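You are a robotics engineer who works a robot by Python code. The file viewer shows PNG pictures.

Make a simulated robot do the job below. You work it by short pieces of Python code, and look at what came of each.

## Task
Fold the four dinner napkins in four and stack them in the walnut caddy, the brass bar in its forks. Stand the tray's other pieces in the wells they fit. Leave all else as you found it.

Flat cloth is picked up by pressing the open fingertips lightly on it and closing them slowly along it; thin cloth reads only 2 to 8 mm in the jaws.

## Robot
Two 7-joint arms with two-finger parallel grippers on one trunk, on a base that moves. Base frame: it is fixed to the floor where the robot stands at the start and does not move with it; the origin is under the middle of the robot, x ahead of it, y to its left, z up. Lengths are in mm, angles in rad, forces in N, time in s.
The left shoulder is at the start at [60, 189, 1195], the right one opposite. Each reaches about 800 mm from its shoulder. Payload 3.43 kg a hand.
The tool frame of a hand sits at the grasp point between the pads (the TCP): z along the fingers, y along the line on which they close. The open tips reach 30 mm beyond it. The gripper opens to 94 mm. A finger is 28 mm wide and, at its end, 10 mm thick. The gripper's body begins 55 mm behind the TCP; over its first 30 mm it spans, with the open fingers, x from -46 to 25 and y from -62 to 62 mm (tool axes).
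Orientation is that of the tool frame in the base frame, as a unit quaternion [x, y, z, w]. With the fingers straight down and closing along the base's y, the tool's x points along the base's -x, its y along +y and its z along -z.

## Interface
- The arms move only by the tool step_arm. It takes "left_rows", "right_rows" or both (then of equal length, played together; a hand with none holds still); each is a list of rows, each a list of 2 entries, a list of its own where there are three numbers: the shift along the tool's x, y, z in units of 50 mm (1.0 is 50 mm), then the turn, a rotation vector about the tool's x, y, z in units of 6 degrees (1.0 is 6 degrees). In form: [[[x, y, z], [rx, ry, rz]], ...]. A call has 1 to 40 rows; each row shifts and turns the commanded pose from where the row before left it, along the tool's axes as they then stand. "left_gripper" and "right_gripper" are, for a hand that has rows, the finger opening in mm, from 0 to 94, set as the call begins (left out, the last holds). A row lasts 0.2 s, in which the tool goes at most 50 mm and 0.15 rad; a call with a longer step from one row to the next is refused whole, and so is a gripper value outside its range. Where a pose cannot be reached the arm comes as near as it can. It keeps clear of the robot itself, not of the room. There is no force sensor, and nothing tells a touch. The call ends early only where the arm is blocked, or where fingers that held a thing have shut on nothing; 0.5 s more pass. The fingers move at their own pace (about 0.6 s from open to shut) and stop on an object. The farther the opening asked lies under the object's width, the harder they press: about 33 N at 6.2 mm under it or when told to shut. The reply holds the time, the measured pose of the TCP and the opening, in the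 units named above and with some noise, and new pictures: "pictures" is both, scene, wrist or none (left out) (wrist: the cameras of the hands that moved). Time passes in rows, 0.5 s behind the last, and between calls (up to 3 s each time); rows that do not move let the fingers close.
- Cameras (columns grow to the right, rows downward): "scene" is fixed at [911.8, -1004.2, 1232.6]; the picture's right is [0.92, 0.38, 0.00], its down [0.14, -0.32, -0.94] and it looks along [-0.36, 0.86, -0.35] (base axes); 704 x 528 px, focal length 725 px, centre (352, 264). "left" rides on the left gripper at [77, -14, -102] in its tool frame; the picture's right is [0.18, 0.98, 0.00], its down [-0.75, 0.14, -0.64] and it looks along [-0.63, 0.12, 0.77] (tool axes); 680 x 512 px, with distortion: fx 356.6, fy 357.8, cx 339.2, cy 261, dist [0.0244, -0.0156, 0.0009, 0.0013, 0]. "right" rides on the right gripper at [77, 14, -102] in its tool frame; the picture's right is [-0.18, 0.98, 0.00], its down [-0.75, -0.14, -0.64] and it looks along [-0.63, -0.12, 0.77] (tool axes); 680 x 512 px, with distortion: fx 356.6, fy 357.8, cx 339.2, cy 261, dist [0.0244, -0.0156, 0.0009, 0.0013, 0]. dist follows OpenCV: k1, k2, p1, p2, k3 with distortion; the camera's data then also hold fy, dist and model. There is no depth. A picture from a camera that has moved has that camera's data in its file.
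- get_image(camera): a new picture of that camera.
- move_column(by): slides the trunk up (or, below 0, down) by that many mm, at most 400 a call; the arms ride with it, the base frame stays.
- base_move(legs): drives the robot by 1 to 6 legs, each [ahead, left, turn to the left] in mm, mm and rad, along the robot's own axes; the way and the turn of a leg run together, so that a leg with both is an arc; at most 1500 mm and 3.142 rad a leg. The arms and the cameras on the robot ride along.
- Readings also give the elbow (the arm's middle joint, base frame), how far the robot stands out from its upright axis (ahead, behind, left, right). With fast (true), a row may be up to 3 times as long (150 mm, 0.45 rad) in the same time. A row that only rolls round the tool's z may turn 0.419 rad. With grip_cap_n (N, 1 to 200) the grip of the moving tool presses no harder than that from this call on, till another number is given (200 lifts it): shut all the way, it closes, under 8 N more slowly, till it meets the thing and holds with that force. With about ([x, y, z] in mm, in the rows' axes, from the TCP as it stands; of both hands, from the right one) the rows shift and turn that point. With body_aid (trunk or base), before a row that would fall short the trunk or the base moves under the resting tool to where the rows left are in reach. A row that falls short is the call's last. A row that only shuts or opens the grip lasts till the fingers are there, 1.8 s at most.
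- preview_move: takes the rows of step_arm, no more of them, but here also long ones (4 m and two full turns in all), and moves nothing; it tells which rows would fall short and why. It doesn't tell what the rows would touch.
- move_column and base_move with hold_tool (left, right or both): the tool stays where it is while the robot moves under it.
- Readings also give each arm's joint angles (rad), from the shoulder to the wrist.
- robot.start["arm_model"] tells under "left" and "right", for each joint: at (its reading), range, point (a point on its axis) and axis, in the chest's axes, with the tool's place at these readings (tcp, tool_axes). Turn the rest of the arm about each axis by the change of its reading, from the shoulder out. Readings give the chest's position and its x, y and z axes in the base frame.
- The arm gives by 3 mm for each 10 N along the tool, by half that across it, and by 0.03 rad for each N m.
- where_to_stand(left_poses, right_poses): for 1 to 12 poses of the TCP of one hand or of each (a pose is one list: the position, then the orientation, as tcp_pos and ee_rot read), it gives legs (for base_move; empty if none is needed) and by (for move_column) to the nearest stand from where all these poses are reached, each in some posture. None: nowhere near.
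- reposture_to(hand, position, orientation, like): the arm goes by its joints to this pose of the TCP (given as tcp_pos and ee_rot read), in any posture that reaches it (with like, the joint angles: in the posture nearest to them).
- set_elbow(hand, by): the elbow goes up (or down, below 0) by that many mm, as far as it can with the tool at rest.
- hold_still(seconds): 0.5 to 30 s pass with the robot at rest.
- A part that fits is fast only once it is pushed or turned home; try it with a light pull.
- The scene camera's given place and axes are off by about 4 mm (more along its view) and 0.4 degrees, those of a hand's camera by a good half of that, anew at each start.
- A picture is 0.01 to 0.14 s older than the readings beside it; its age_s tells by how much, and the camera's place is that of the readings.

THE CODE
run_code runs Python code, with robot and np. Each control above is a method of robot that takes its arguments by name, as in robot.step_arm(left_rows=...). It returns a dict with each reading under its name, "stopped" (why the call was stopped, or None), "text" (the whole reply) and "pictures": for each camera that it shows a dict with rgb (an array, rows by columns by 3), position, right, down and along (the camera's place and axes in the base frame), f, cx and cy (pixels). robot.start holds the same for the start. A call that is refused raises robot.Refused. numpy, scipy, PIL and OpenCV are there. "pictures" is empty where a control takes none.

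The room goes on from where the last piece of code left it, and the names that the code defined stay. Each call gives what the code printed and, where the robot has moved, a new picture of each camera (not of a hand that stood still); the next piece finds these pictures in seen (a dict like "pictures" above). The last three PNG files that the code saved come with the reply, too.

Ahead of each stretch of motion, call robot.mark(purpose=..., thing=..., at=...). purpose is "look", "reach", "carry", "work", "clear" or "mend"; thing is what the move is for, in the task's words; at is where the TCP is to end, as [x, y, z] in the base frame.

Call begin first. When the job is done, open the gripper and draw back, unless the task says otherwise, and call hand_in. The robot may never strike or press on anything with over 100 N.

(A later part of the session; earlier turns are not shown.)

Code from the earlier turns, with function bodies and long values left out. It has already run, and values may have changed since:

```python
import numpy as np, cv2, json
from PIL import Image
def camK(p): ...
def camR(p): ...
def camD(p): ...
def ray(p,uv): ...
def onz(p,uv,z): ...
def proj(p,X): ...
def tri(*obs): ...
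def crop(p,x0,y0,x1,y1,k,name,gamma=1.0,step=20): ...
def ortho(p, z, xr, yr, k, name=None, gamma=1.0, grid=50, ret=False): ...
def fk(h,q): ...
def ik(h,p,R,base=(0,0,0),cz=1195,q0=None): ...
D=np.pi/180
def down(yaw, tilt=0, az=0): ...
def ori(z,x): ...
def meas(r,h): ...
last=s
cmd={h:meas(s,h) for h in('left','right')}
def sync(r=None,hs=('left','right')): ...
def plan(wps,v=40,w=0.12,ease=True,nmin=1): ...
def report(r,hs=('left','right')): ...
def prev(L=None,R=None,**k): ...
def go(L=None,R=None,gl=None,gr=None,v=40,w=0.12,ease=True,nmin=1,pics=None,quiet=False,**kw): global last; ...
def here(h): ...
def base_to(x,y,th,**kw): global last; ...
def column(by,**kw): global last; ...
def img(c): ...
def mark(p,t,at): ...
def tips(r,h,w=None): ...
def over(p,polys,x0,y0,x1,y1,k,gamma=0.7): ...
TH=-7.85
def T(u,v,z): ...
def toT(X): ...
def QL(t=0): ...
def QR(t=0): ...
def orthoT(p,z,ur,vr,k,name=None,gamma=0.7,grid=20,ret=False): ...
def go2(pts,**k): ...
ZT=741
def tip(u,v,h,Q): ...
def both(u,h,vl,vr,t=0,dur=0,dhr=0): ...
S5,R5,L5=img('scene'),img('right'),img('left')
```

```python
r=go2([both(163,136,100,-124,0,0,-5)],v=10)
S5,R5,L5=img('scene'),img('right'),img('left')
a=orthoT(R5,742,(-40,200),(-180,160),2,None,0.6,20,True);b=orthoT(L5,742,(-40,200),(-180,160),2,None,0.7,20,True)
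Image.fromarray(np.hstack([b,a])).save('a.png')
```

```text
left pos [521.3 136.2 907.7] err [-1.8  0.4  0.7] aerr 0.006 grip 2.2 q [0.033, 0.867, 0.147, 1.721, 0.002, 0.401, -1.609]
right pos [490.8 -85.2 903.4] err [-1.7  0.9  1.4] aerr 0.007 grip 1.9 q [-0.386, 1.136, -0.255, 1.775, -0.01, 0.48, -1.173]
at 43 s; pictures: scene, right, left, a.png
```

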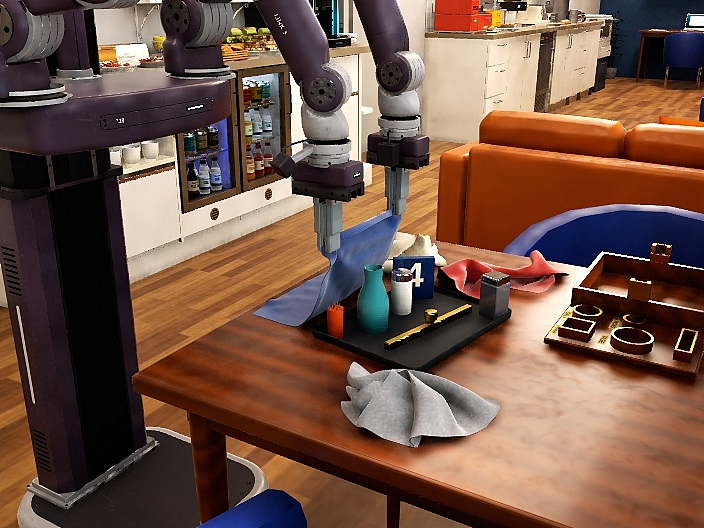

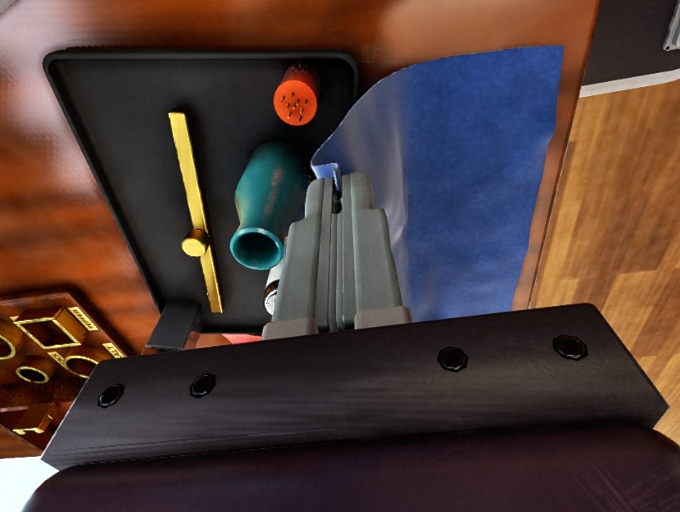

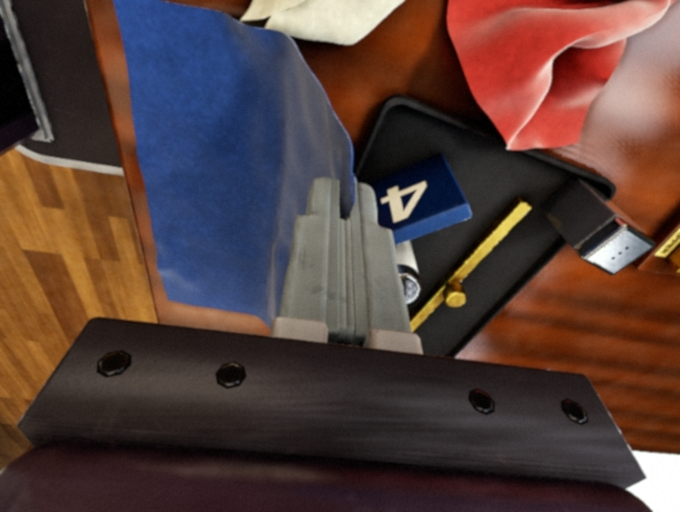

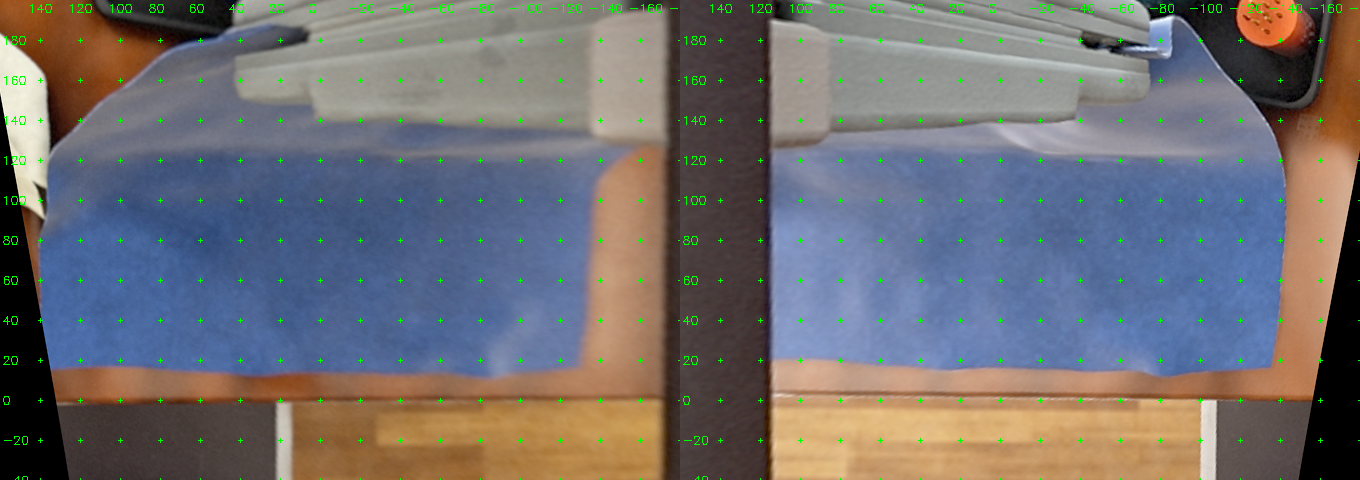

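```python
mark('work','blue napkin',tip(36,-4,13,QL(20))[0])
r=go2([both(154,110,104,-121,0,0,-4),both(112,80,107,-119,8,2,-3),both(70,47,109,-117,16,4,-2),both(34,13,109,-117,20,5)],v=18)
S5,R5,L5=img('scene'),img('right'),img('left')
a=orthoT(R5,745,(-40,200),(-180,160),2,None,0.6,20,True);b=orthoT(L5,745,(-40,200),(-180,160),2,None,0.7,20,True)
Image.fromarray(np.hstack([b,a])).save('a.png')
crop(S5,220,210,420,340,6,'c.png',0.7)
```

```text
left pos [383.9 163.6 784. ] err [-2.5 -0.1  1.8] aerr 0.008 grip 2.2 q [0.108, 1.353, 0.003, 2.334, -0.056, -0.895, -1.639]
right pos [359.  -58.  783.4] err [-1.5  2.8  1.2] aerr 0.005 grip 1.9 q [-0.695, 0.379, 1.686, 0.86, -1.854, 0.229, 0.948]
at 47 s; pictures: scene, right, left, a.png, c.png
```

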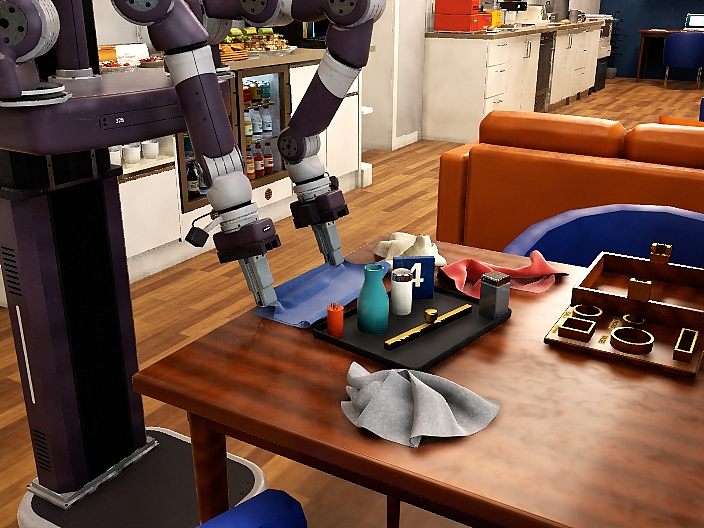

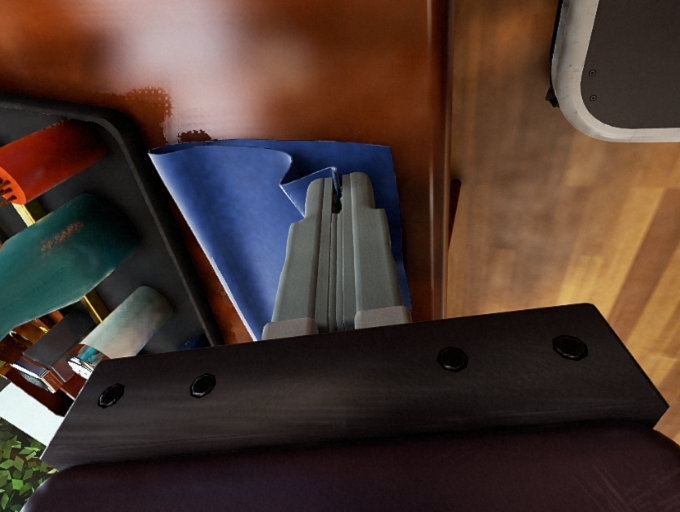

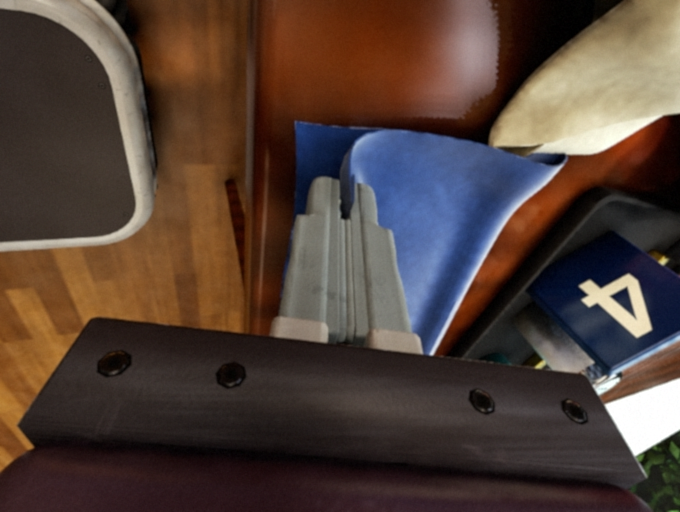

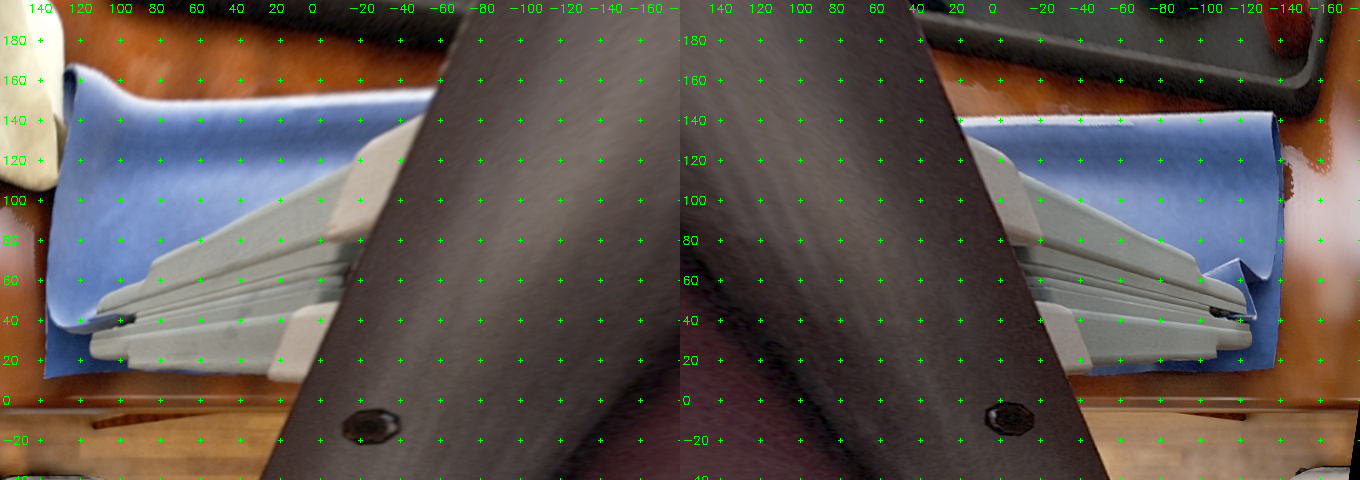

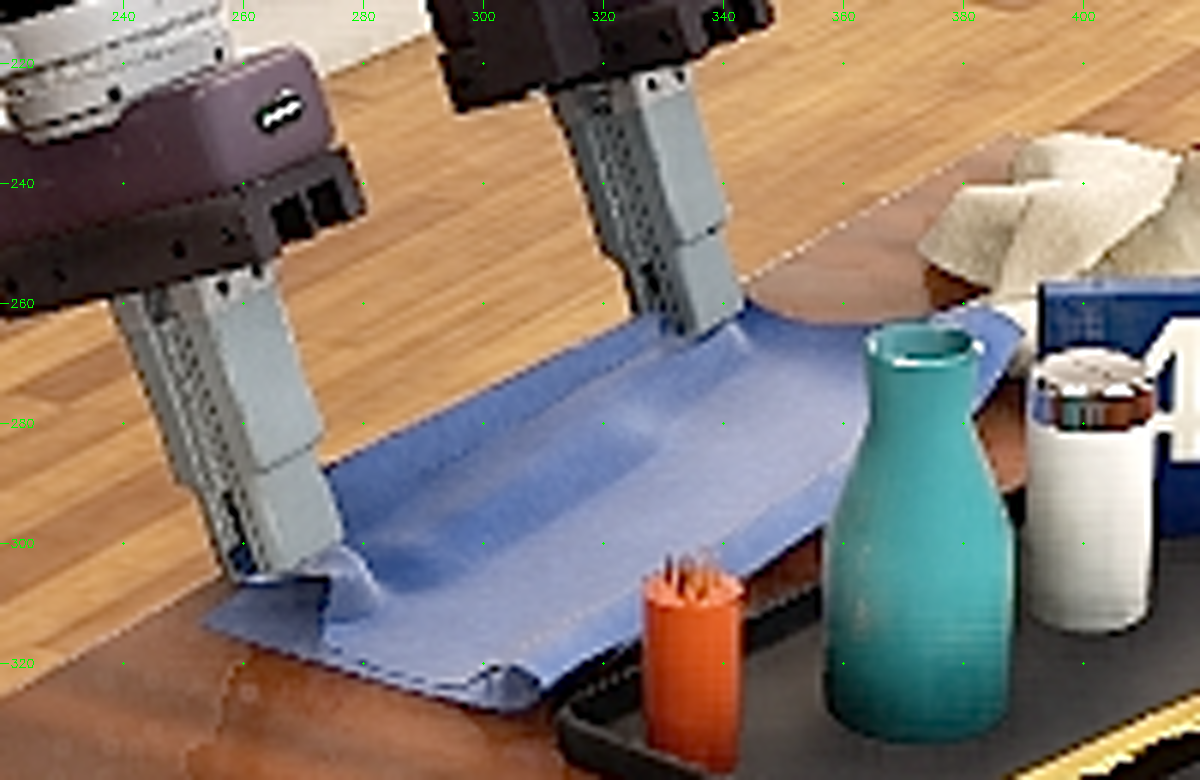

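```python
def Q0(t=0,az=0): return down(TH,t,TH+az)
r=go2([both(32,12,109,-118,20,-3)],v=10,quiet=True)
mark('clear','blue napkin',tip(5,-4,80,QL(20))[0])
r=go(L=here('left'),R=here('right'),gl=20,gr=20,nmin=2,ease=False,quiet=True)
r=go2([both(22,32,109,-118,20,-3),both(15,75,109,-125,15,-3)],v=25,quiet=True)
mark('reach','blue napkin',tip(75,-118,110,Q0())[0])
r=go(L=[tip(50,20,125,down(TH-45)),tip(72,-120,115,Q0())],R=[tip(30,-230,130,QR()),tip(50,-300,150,QR())],gl=44,v=42,w=0.14)
S5,R5,L5=img('scene'),img('right'),img('left')
a=orthoT(R5,745,(-40,200),(-180,160),2,None,0.6,20,True);b=orthoT(L5,745,(-40,200),(-180,160),2,None,0.7,20,True)
Image.fromarray(np.hstack([b,a])).save('a.png')
crop(S5,220,210,420,340,6,'c.png',0.7)
```

```text
left pos [397.8  78.8 896.8] err [ -5.1 148.5  10.8] aerr 0.831 grip 44.0 q [-0.201, 0.955, -0.18, 2.358, 0.372, -0.01, -0.998]
right pos [ 344.4 -177.6  903.6] err [-12.2  67.4 -17.4] aerr 0.005 grip 20.0 q [-0.197, 0.75, 0.145, 2.246, -1.984, 0.002, 0.613]
at 53 s; pictures: scene, right, left, a.png, c.png
```

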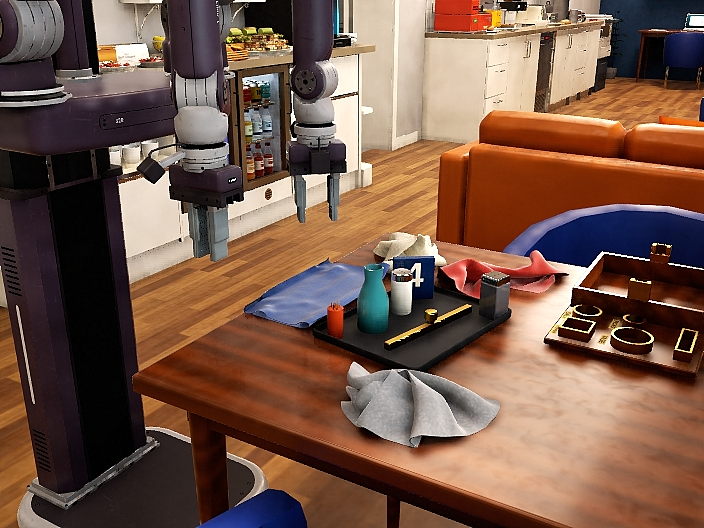

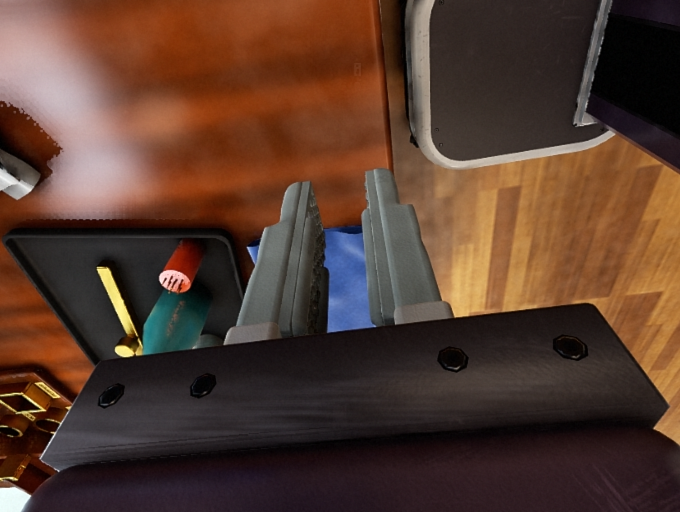

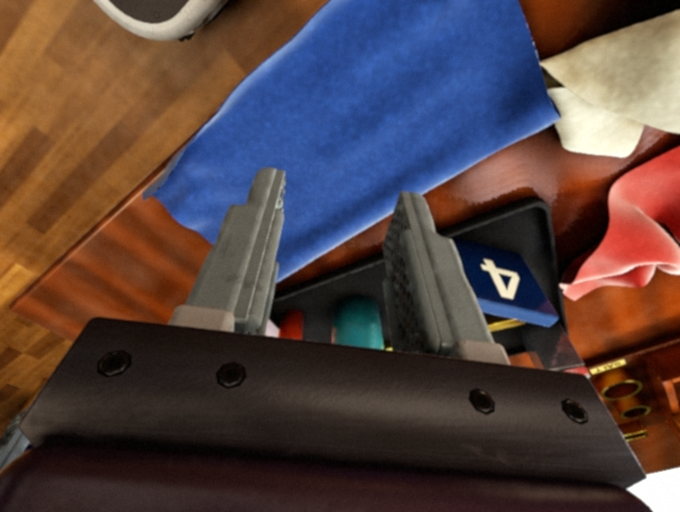

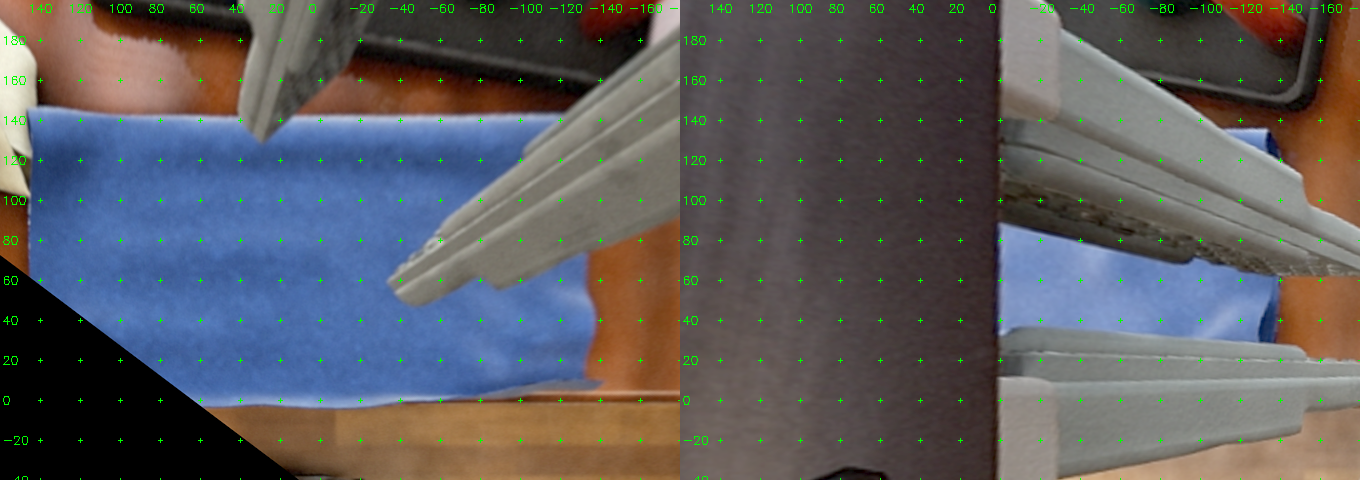

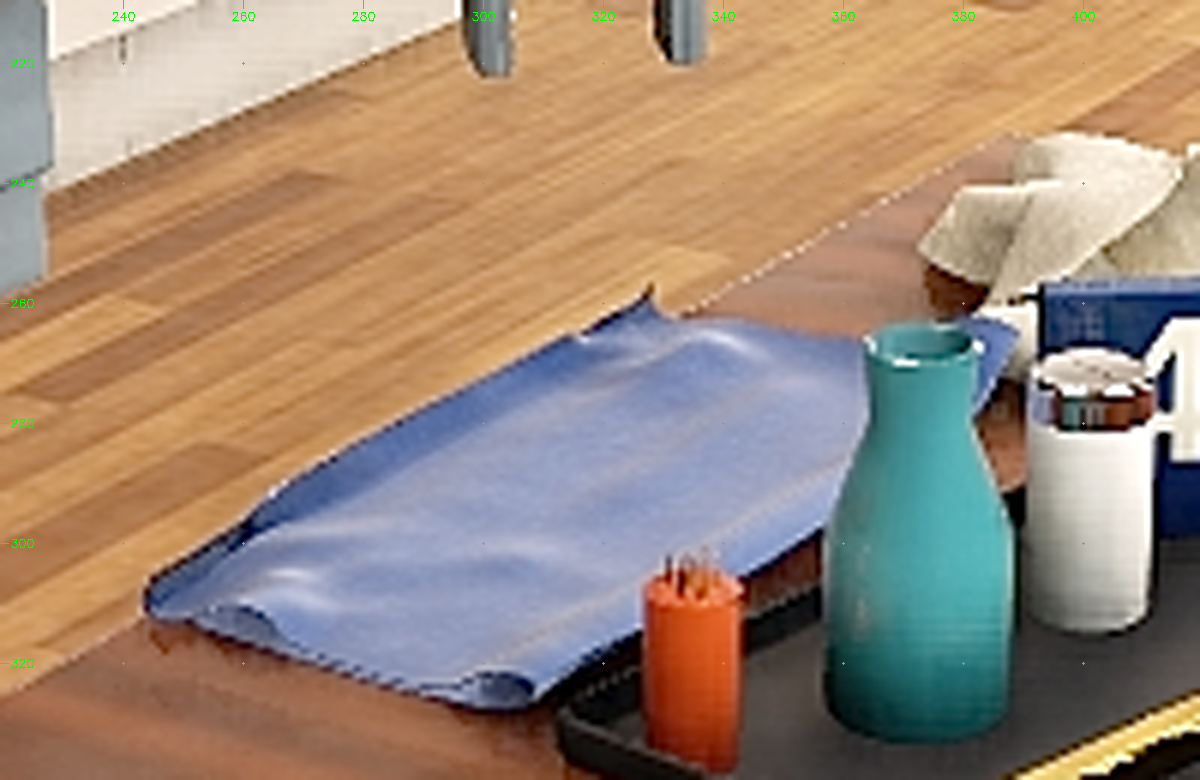

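```python
print(last['text'])
print(last.keys())
crop(L5,120,0,600,300,3,'a.png',0.7)
```

```text
clock: 52.7
left_tcp_pos: [397.8, 78.8, 896.8]
left_ee_rot: [0.465, 0.885, 0.003, 0.008]
left_grip_width: 44.0
left_joint angles: [-0.201, 0.955, -0.18, 2.358, 0.372, -0.01, -0.998]
left_elbow: [357.0, 92.0, 1373.0]
left hand out of reach, approached as far as the arm can: row 7 (row 7: the arm can't take that pose from this posture; short by 13.0 mm and 0.087 rad)
right_tcp_pos: [344.4, -177.6, 903.6]
right_ee_rot: [-0.655, 0.755, 0.0, -0.001]
right_grip_width: 20.0
right_joint angles: [-0.197, 0.75, 0.145, 2.246, -1.984, 0.002, 0.613]
right_elbow: [307.9, -179.1, 1379.9]
left joints allow a turn about the tool's z of: [2.269, -6.283]
right joints allow a turn about the tool's z of: [6.283, -4.363]
trunk travel left (down, up): [-764.0, 226.0]
robot x, y, heading: [17.5, 3.0, -0.138]
stands out: [420.0, 260.0, 270.0, 270.0]
chest position: [23.6, 0.9, 1191.8]
chest axes: [[0.9904, -0.138, -0.0018], [0.138, 0.9904, 0.0], [0.0018, -0.0003, 1.0]]
dict_keys(['stopped', 'text', 'clock', 'left_tcp_pos', 'left_ee_rot', 'left_grip_width', 'left_joint angles', 'left_elbow', 'left hand out of reach, approached as far as the arm can', 'right_tcp_pos', 'right_ee_rot', 'right_grip_width', 'right_joint angles', 'right_elbow', "left joints allow a turn about the tool's z of", "right joints allow a turn about the tool's z of", 'trunk travel left (down, up)', 'robot x, y, heading', 'stands out', 'chest position', 'chest axes', 'pictures'])
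at 53 s; pictures: a.png
```

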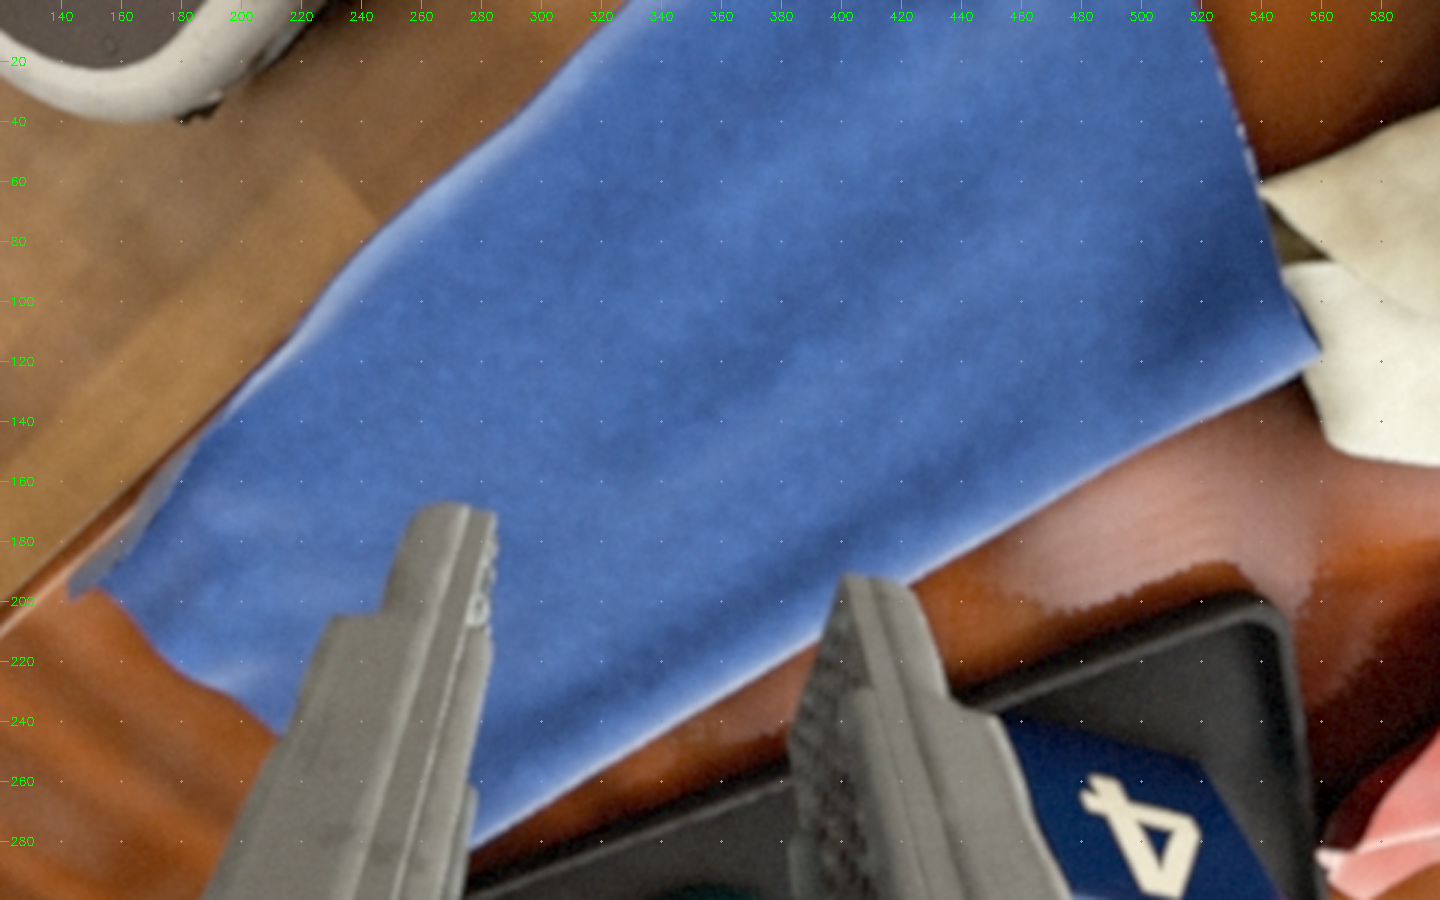

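```python
sync()
def bT(u,v): p=T(u,v,0); return (p[0],p[1],TH*D)
print(toT([17.5,3,0]))
for bu,cz in [(-320,1192),(-380,1192),(-380,1130),(-350,1100),(-400,1150)]:
    b=bT(bu,-60); out=[]
    for h,u,v,hh,Q in [('left',72,-115,0,Q0()),('left',72,0,130,Q0()),('left',72,120,10,Q0()),('left',30,109,13,QL()),('right',30,-117,13,QR()),('left',-15,100,260,QL()),('right',-15,-124,260,QR()),('left',165,100,130,QL()),('right',165,-124,130,QR())]:
        e,q=ik(h,*tip(u,v,hh,Q),b,cz); out.append((e,q[5]))
    print(bu,cz,out)
r=prev(L=[tip(72,-120,115,Q0())],w=0.14); print(r.keys())
```

```text
[-319.8 -100.6    0. ]
-320 1192 [(0.0, 0.29), (0.0, 0.28), (0.0, 0.05), (0.0, -0.08), (0.0, -0.0), (0.0, 0.39), (0.0, 0.41), (0.0, 0.48), (0.0, 0.5)]
-380 1192 [(0.0, 0.47), (0.0, 0.44), (0.0, 0.23), (0.0, 0.1), (0.0, 0.14), (0.0, 0.49), (0.0, 0.51), (0.0, 0.66), (0.0, 0.7)]
-380 1130 [(0.0, 0.5), (0.0, 0.55), (0.0, 0.29), (0.0, 0.17), (0.0, 0.21), (0.0, 0.7), (0.0, 0.71), (0.0, 0.76), (0.0, 0.79)]
-350 1100 [(0.0, 0.45), (0.0, 0.55), (0.0, 0.25), (0.0, 0.13), (0.0, 0.17), (0.0, 0.77), (0.0, 0.78), (0.0, 0.73), (0.0, 0.76)]
-400 1150 [(0.0, 0.55), (0.0, 0.56), (0.0, 0.33), (0.0, 0.21), (0.0, 0.24), (0.0, 0.66), (0.0, 0.68), (0.0, 0.8), (0.0, 0.83)]
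7 rows: left hand would fall short: row 3, 5, 6 (row 3: joint 7 at its end (1 is at the shoulder); short by 27.0 mm and 0.14 rad; another posture of the arm reaches the last pose; with body_aid the robot looks for a place from which the rows are in reach)
dict_keys(['stopped', 'text', 'left hand would fall short', 'pictures'])
at 53 s; pictures: scene
```

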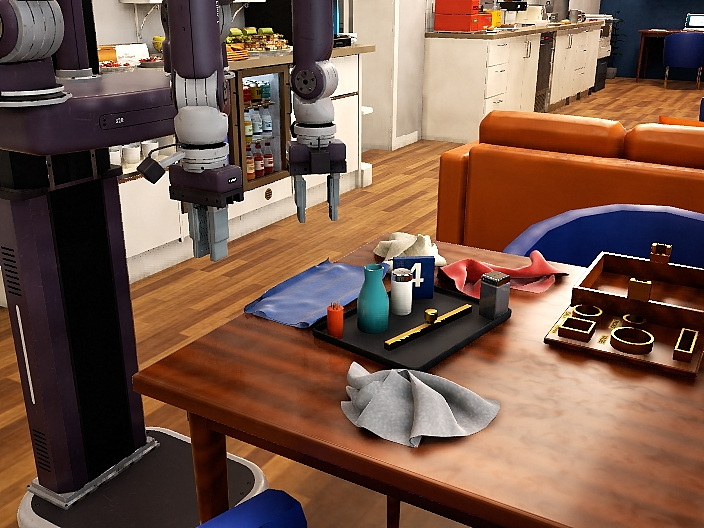

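```python
def short(r): return [k+': '+str(r[k]) for k in r if 'short' in k or 'out of reach' in k]
def go(L=None,R=None,gl=None,gr=None,v=40,w=0.12,ease=True,nmin=1,pics=None,quiet=False,check=True,**kw):
    global last
    wps={h:x for h,x in(('left',L),('right',R)) if x}
    rows,traj=plan(wps,v,w,ease,nmin); N=len(list(rows.values())[0])
    for i in range(0,N,40):
        a={h+'_rows':rows[h][i:i+40] for h in rows}
        if check and N>1:
            sh=short(robot.preview_move(**a))
            if sh: raise RuntimeError('preview (not moved, %d rows): '%N+str(sh))
        if gl is not None: a['left_gripper']=gl
        if gr is not None: a['right_gripper']=gr
        if pics and i+40>=N: a['pictures']=pics
        last=r=robot.step_arm(**a,**kw)
        for h in rows: j=min(N,i+40); cmd[h]=(traj[h][0][j],traj[h][1][j])
        if r['stopped'] or short(r):
            report(r,list(rows)); print(short(r)); sync(r,list(rows)); raise RuntimeError('stopped')
    if not quiet: report(r,list(rows))
    return r
def curbase(): return tuple(last['robot x, y, heading']),last['chest position'][2]
def repost(h,pose,like=None):
    global last
    b,cz=curbase()
    if like is None: like=ik(h,pose[0],pose[1],b,cz)[1]
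    last=r=robot.reposture_to(hand=h,position=[float(x) for x in pose[0]],orientation=[float(x) for x in pose[1].as_quat()],like=like)
    cmd[h]=pose; report(r,[h]); sync(r,[h]); return r
def base_line(x,y,th,**kw):
    return base_to(x,y,th,**kw)
mark('reach','blue napkin',tip(72,-120,115,Q0())[0])
base_to(*bT(-390,-30)); column(-45)
repost('right',tip(60,-290,150,QR()))
try: r=go(L=[tip(45,40,110,down(TH-40)),tip(72,-118,110,Q0())],gl=44,v=42,w=0.14)
except RuntimeError as e: print(e)
```

```text
base [-39.2, 76.0, -0.136] None
chest [-36.1, 79.8, 1146.8] None
right pos [ 367.3 -237.2  920.8] err [-0.5 -0.7 -0.2] aerr 0.002 grip 20.0 q [0.18, 0.62, 0.248, 1.803, 0.002, 0.469, -1.751]
left pos [402.6 -68.2 881. ] err [-0.6 -0.5  0. ] aerr 0.005 grip 44.0 q [-0.609, 1.189, -0.318, 1.625, -0.005, 0.646, 0.613]
at 60 s; pictures: scene, right, left
```

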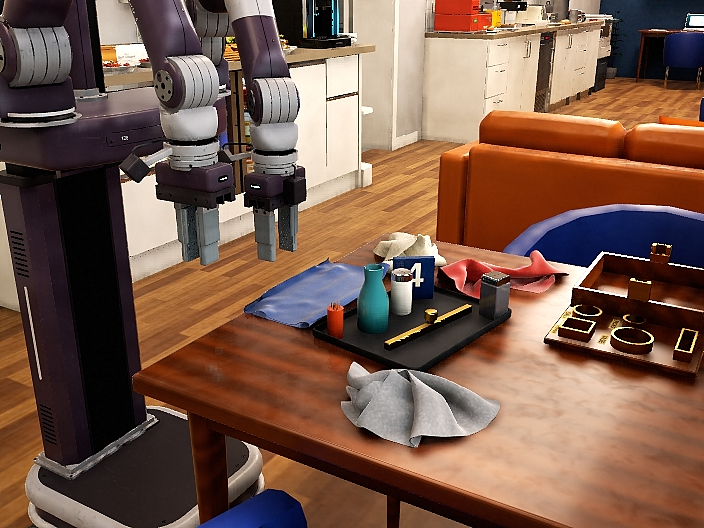

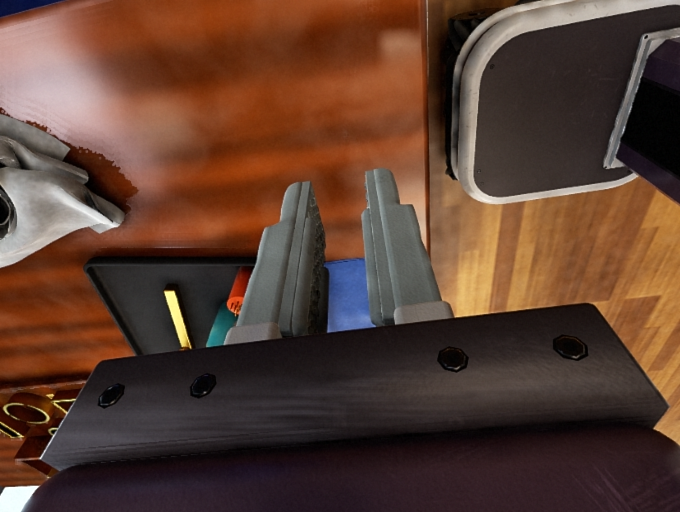

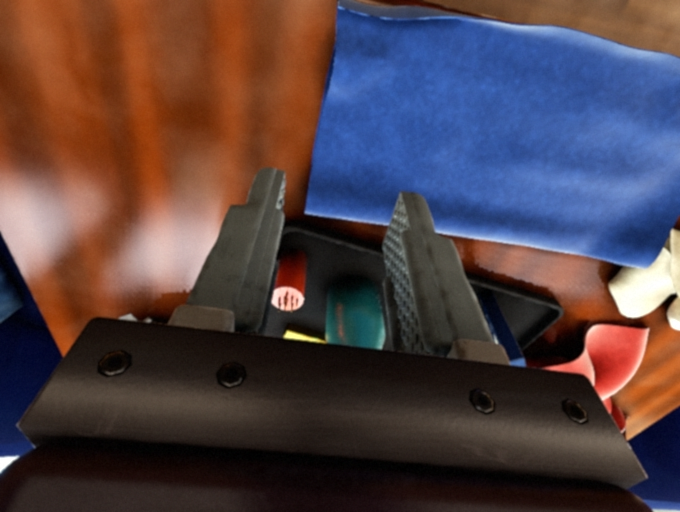

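```python
L6=img('left')
orthoT(L6,745,(-40,200),(-180,180),3,'a.png',0.7,20)
```

```text
at 60 s; pictures: a.png
```

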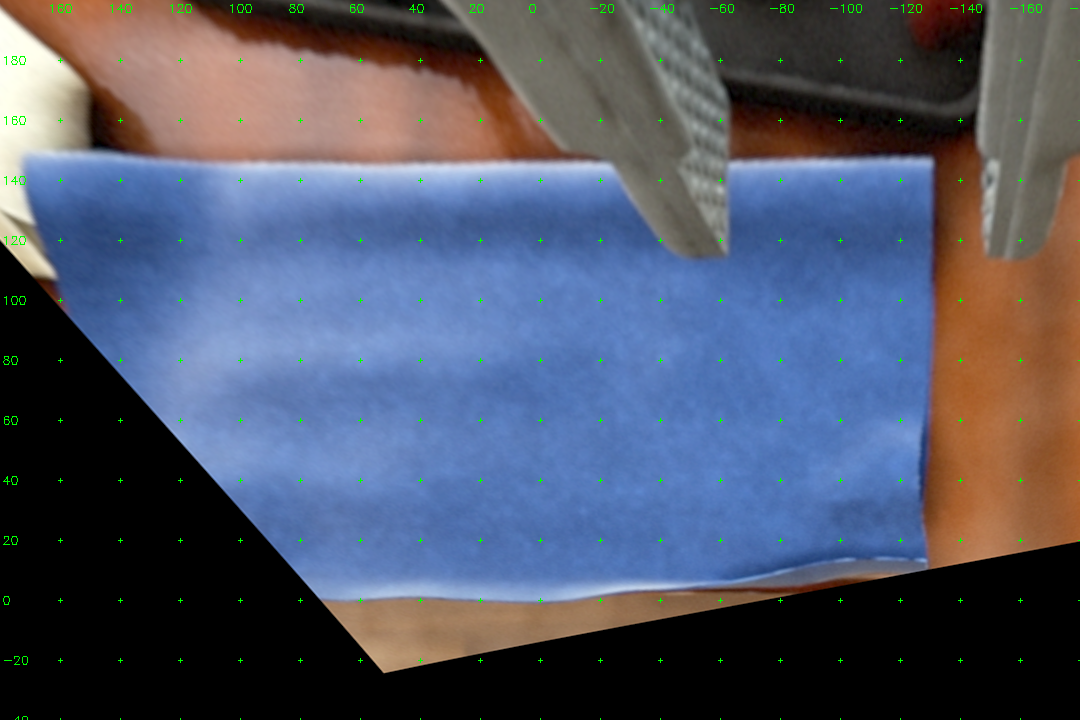

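```python
mark('reach','blue napkin',tip(77,-111,0,Q0(3,90))[0])
r=go(L=[tip(77,-111,35,Q0(3,90)),tip(77,-111,0,Q0(3,90))],v=[35,18])
print(toT(meas(r,'left')[0]))
```

```text
left pos [408.6 -63.6 772.9] err [-0.3 -0.6  1.9] aerr 0.006 grip 43.7 q [-0.609, 1.449, -0.248, 1.393, -0.073, 0.571, 0.668]
[  76.8 -113.2  772.9]
at 62 s; pictures: scene, left
```

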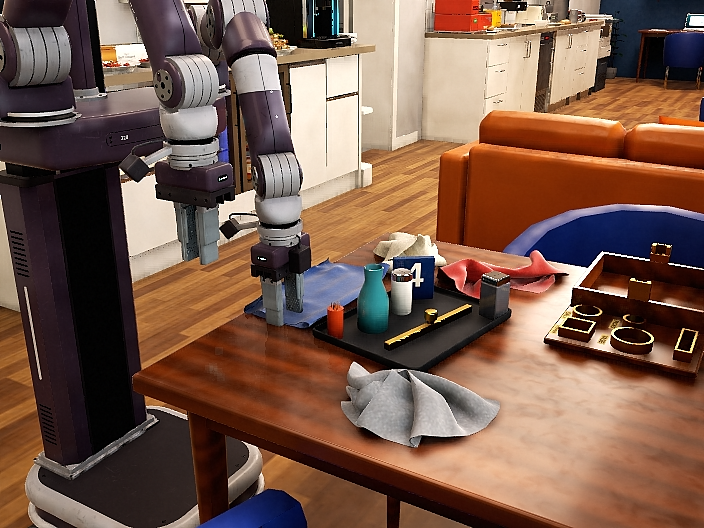

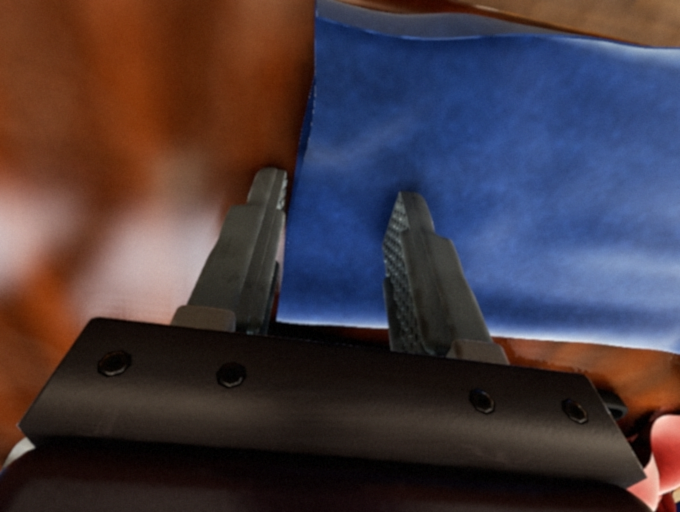

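```python
r=go(L=[tip(77,-111,-1,Q0(3,90))],gl=0,nmin=6,ease=False,grip_cap_n=30)
crop(img('scene'),230,250,350,345,8,'a.png',0.6)
```

```text
left pos [408.6 -64.9 773.1] err [-0.3 -1.9  3.1] aerr 0.006 grip 1.9 q [-0.609, 1.449, -0.248, 1.391, -0.073, 0.572, 0.67]
at 64 s; pictures: scene, left, a.png
```

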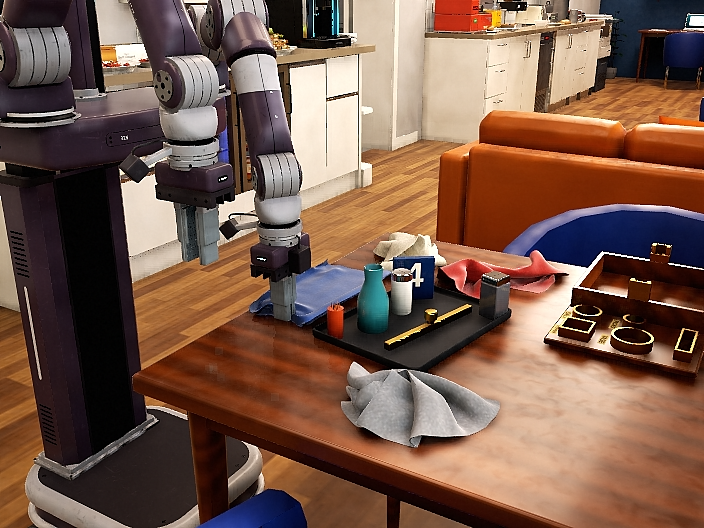

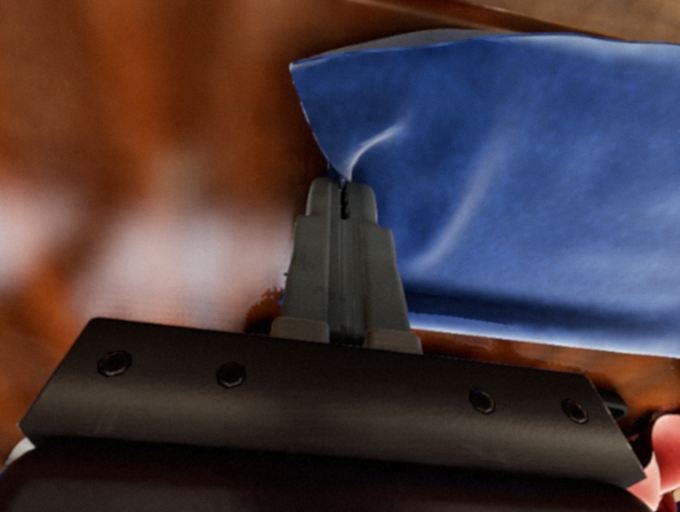

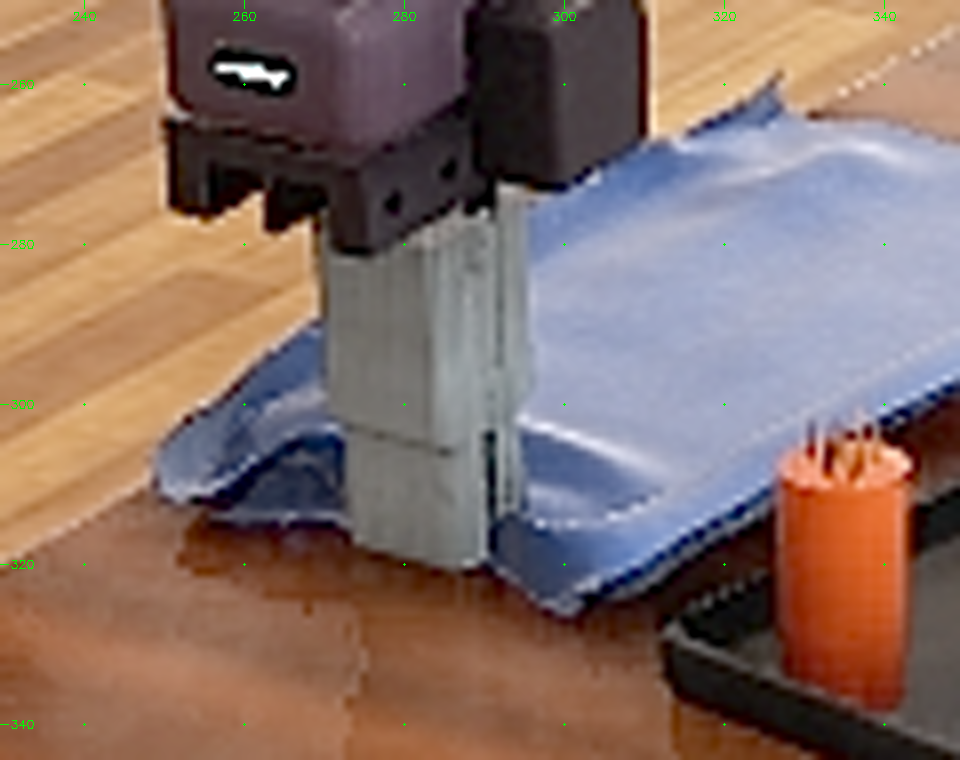

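```python
mark('work','blue napkin',tip(77,-85,55,Q0())[0])
r=go(L=[tip(77,-107,20,Q0(2,90)),tip(77,-85,55,Q0())],v=18)
crop(img('scene'),230,230,380,345,7,'a.png',0.6)
```

```text
left pos [411.7 -36.3 825.9] err [-1.  -0.6 -0.1] aerr 0.006 grip 1.9 q [-0.546, 1.25, -0.227, 1.606, -0.009, 0.513, 0.555]
at 65 s; pictures: scene, left, a.png
```

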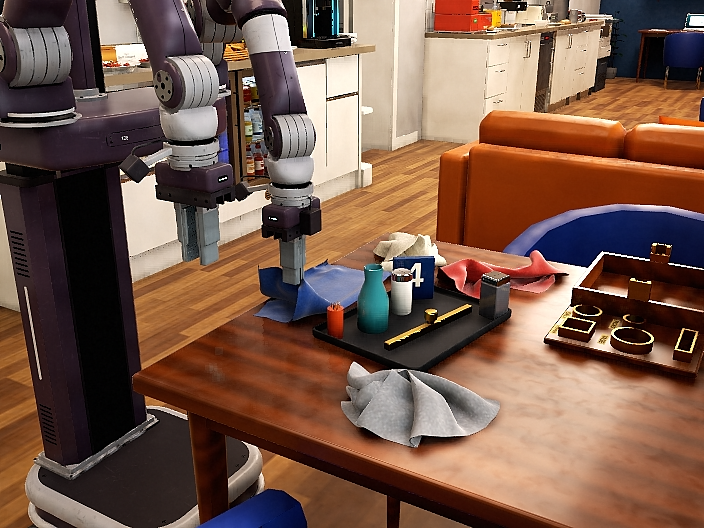

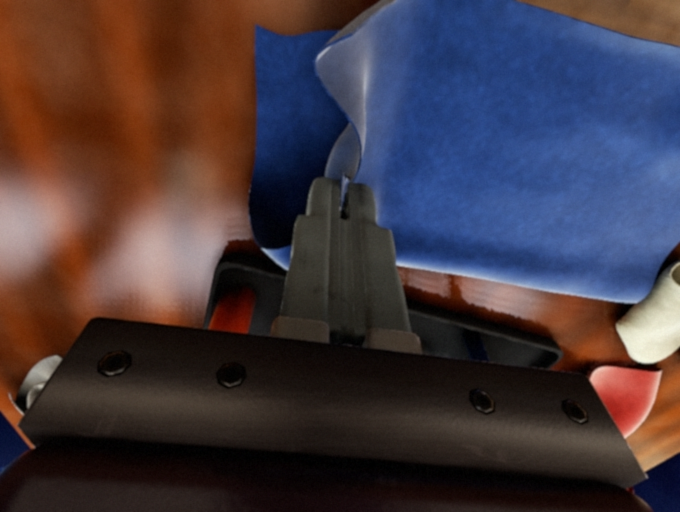

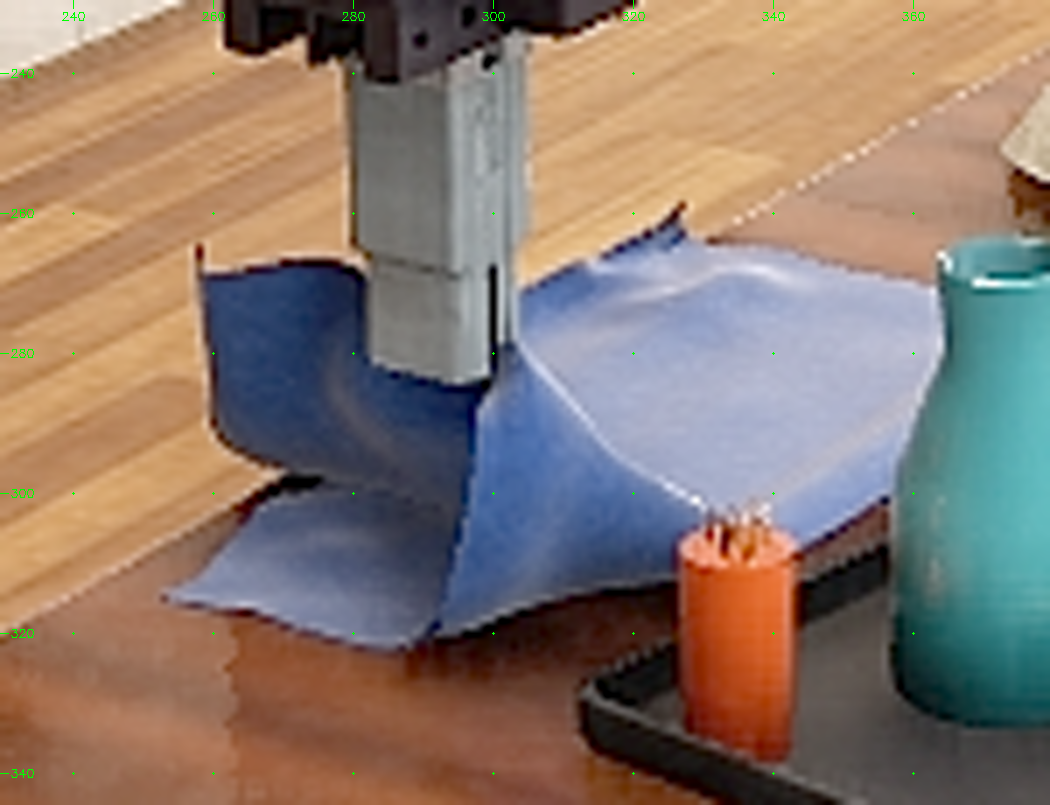

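```python
L6=img('left');S6=img('scene')
orthoT(L6,743,(-20,200),(-180,180),3,'a.png',0.6,20)
print(toT(onz(L6,(256,25),742)),toT(onz(S6,(253,315),741)),toT(onz(S6,(287,322),741)))
```

```text
[  27.  -130.5  742. ] [  21.6 -133.5  741. ] [  84.6 -127.4  741. ]
at 65 s; pictures: a.png
```

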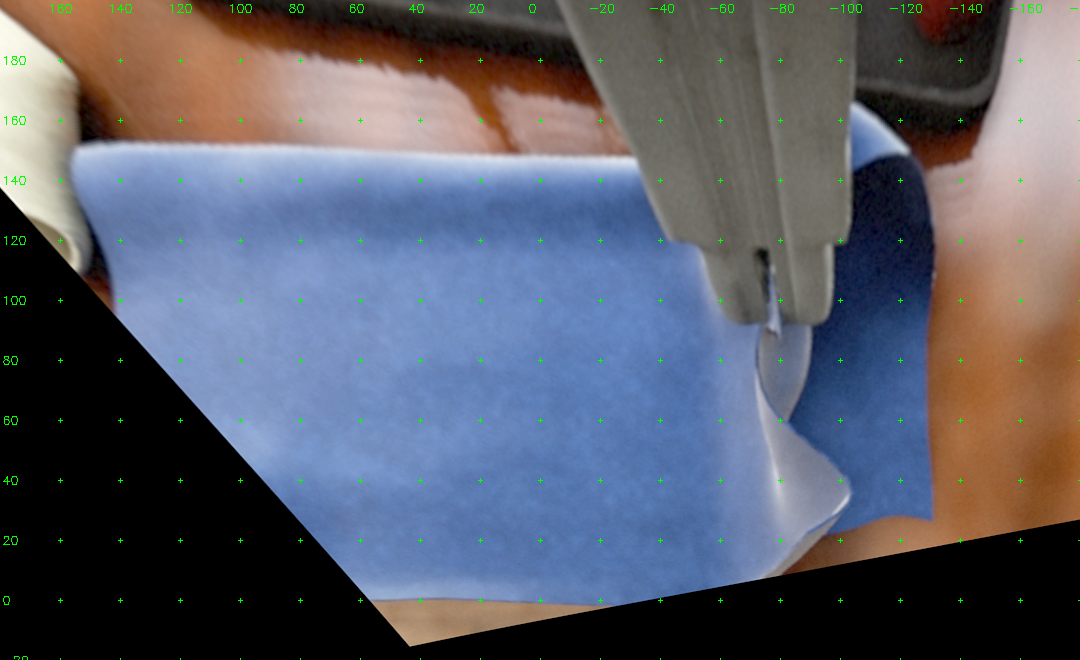

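```python
mark('mend','blue napkin',tip(82,-101,8,Q0(3,90))[0])
r=go(L=[tip(81,-102,25,Q0(2,90)),tip(82,-103,8,Q0(3,90))],v=18,quiet=True)
r=go(L=[tip(82,-100,8,Q0(3,90))],gl=52,nmin=3,ease=False)
crop(img('scene'),230,230,380,345,7,'a.png',0.6)
orthoT(img('left'),743,(-20,200),(-180,60),4,'b.png',0.6,20)
```

```text
left pos [414.3 -53.4 778.8] err [-1.1 -0.6 -0.2] aerr 0.003 grip 51.8 q [-0.586, 1.412, -0.22, 1.408, -0.079, 0.571, 0.656]
at 67 s; pictures: scene, left, a.png, b.png
```

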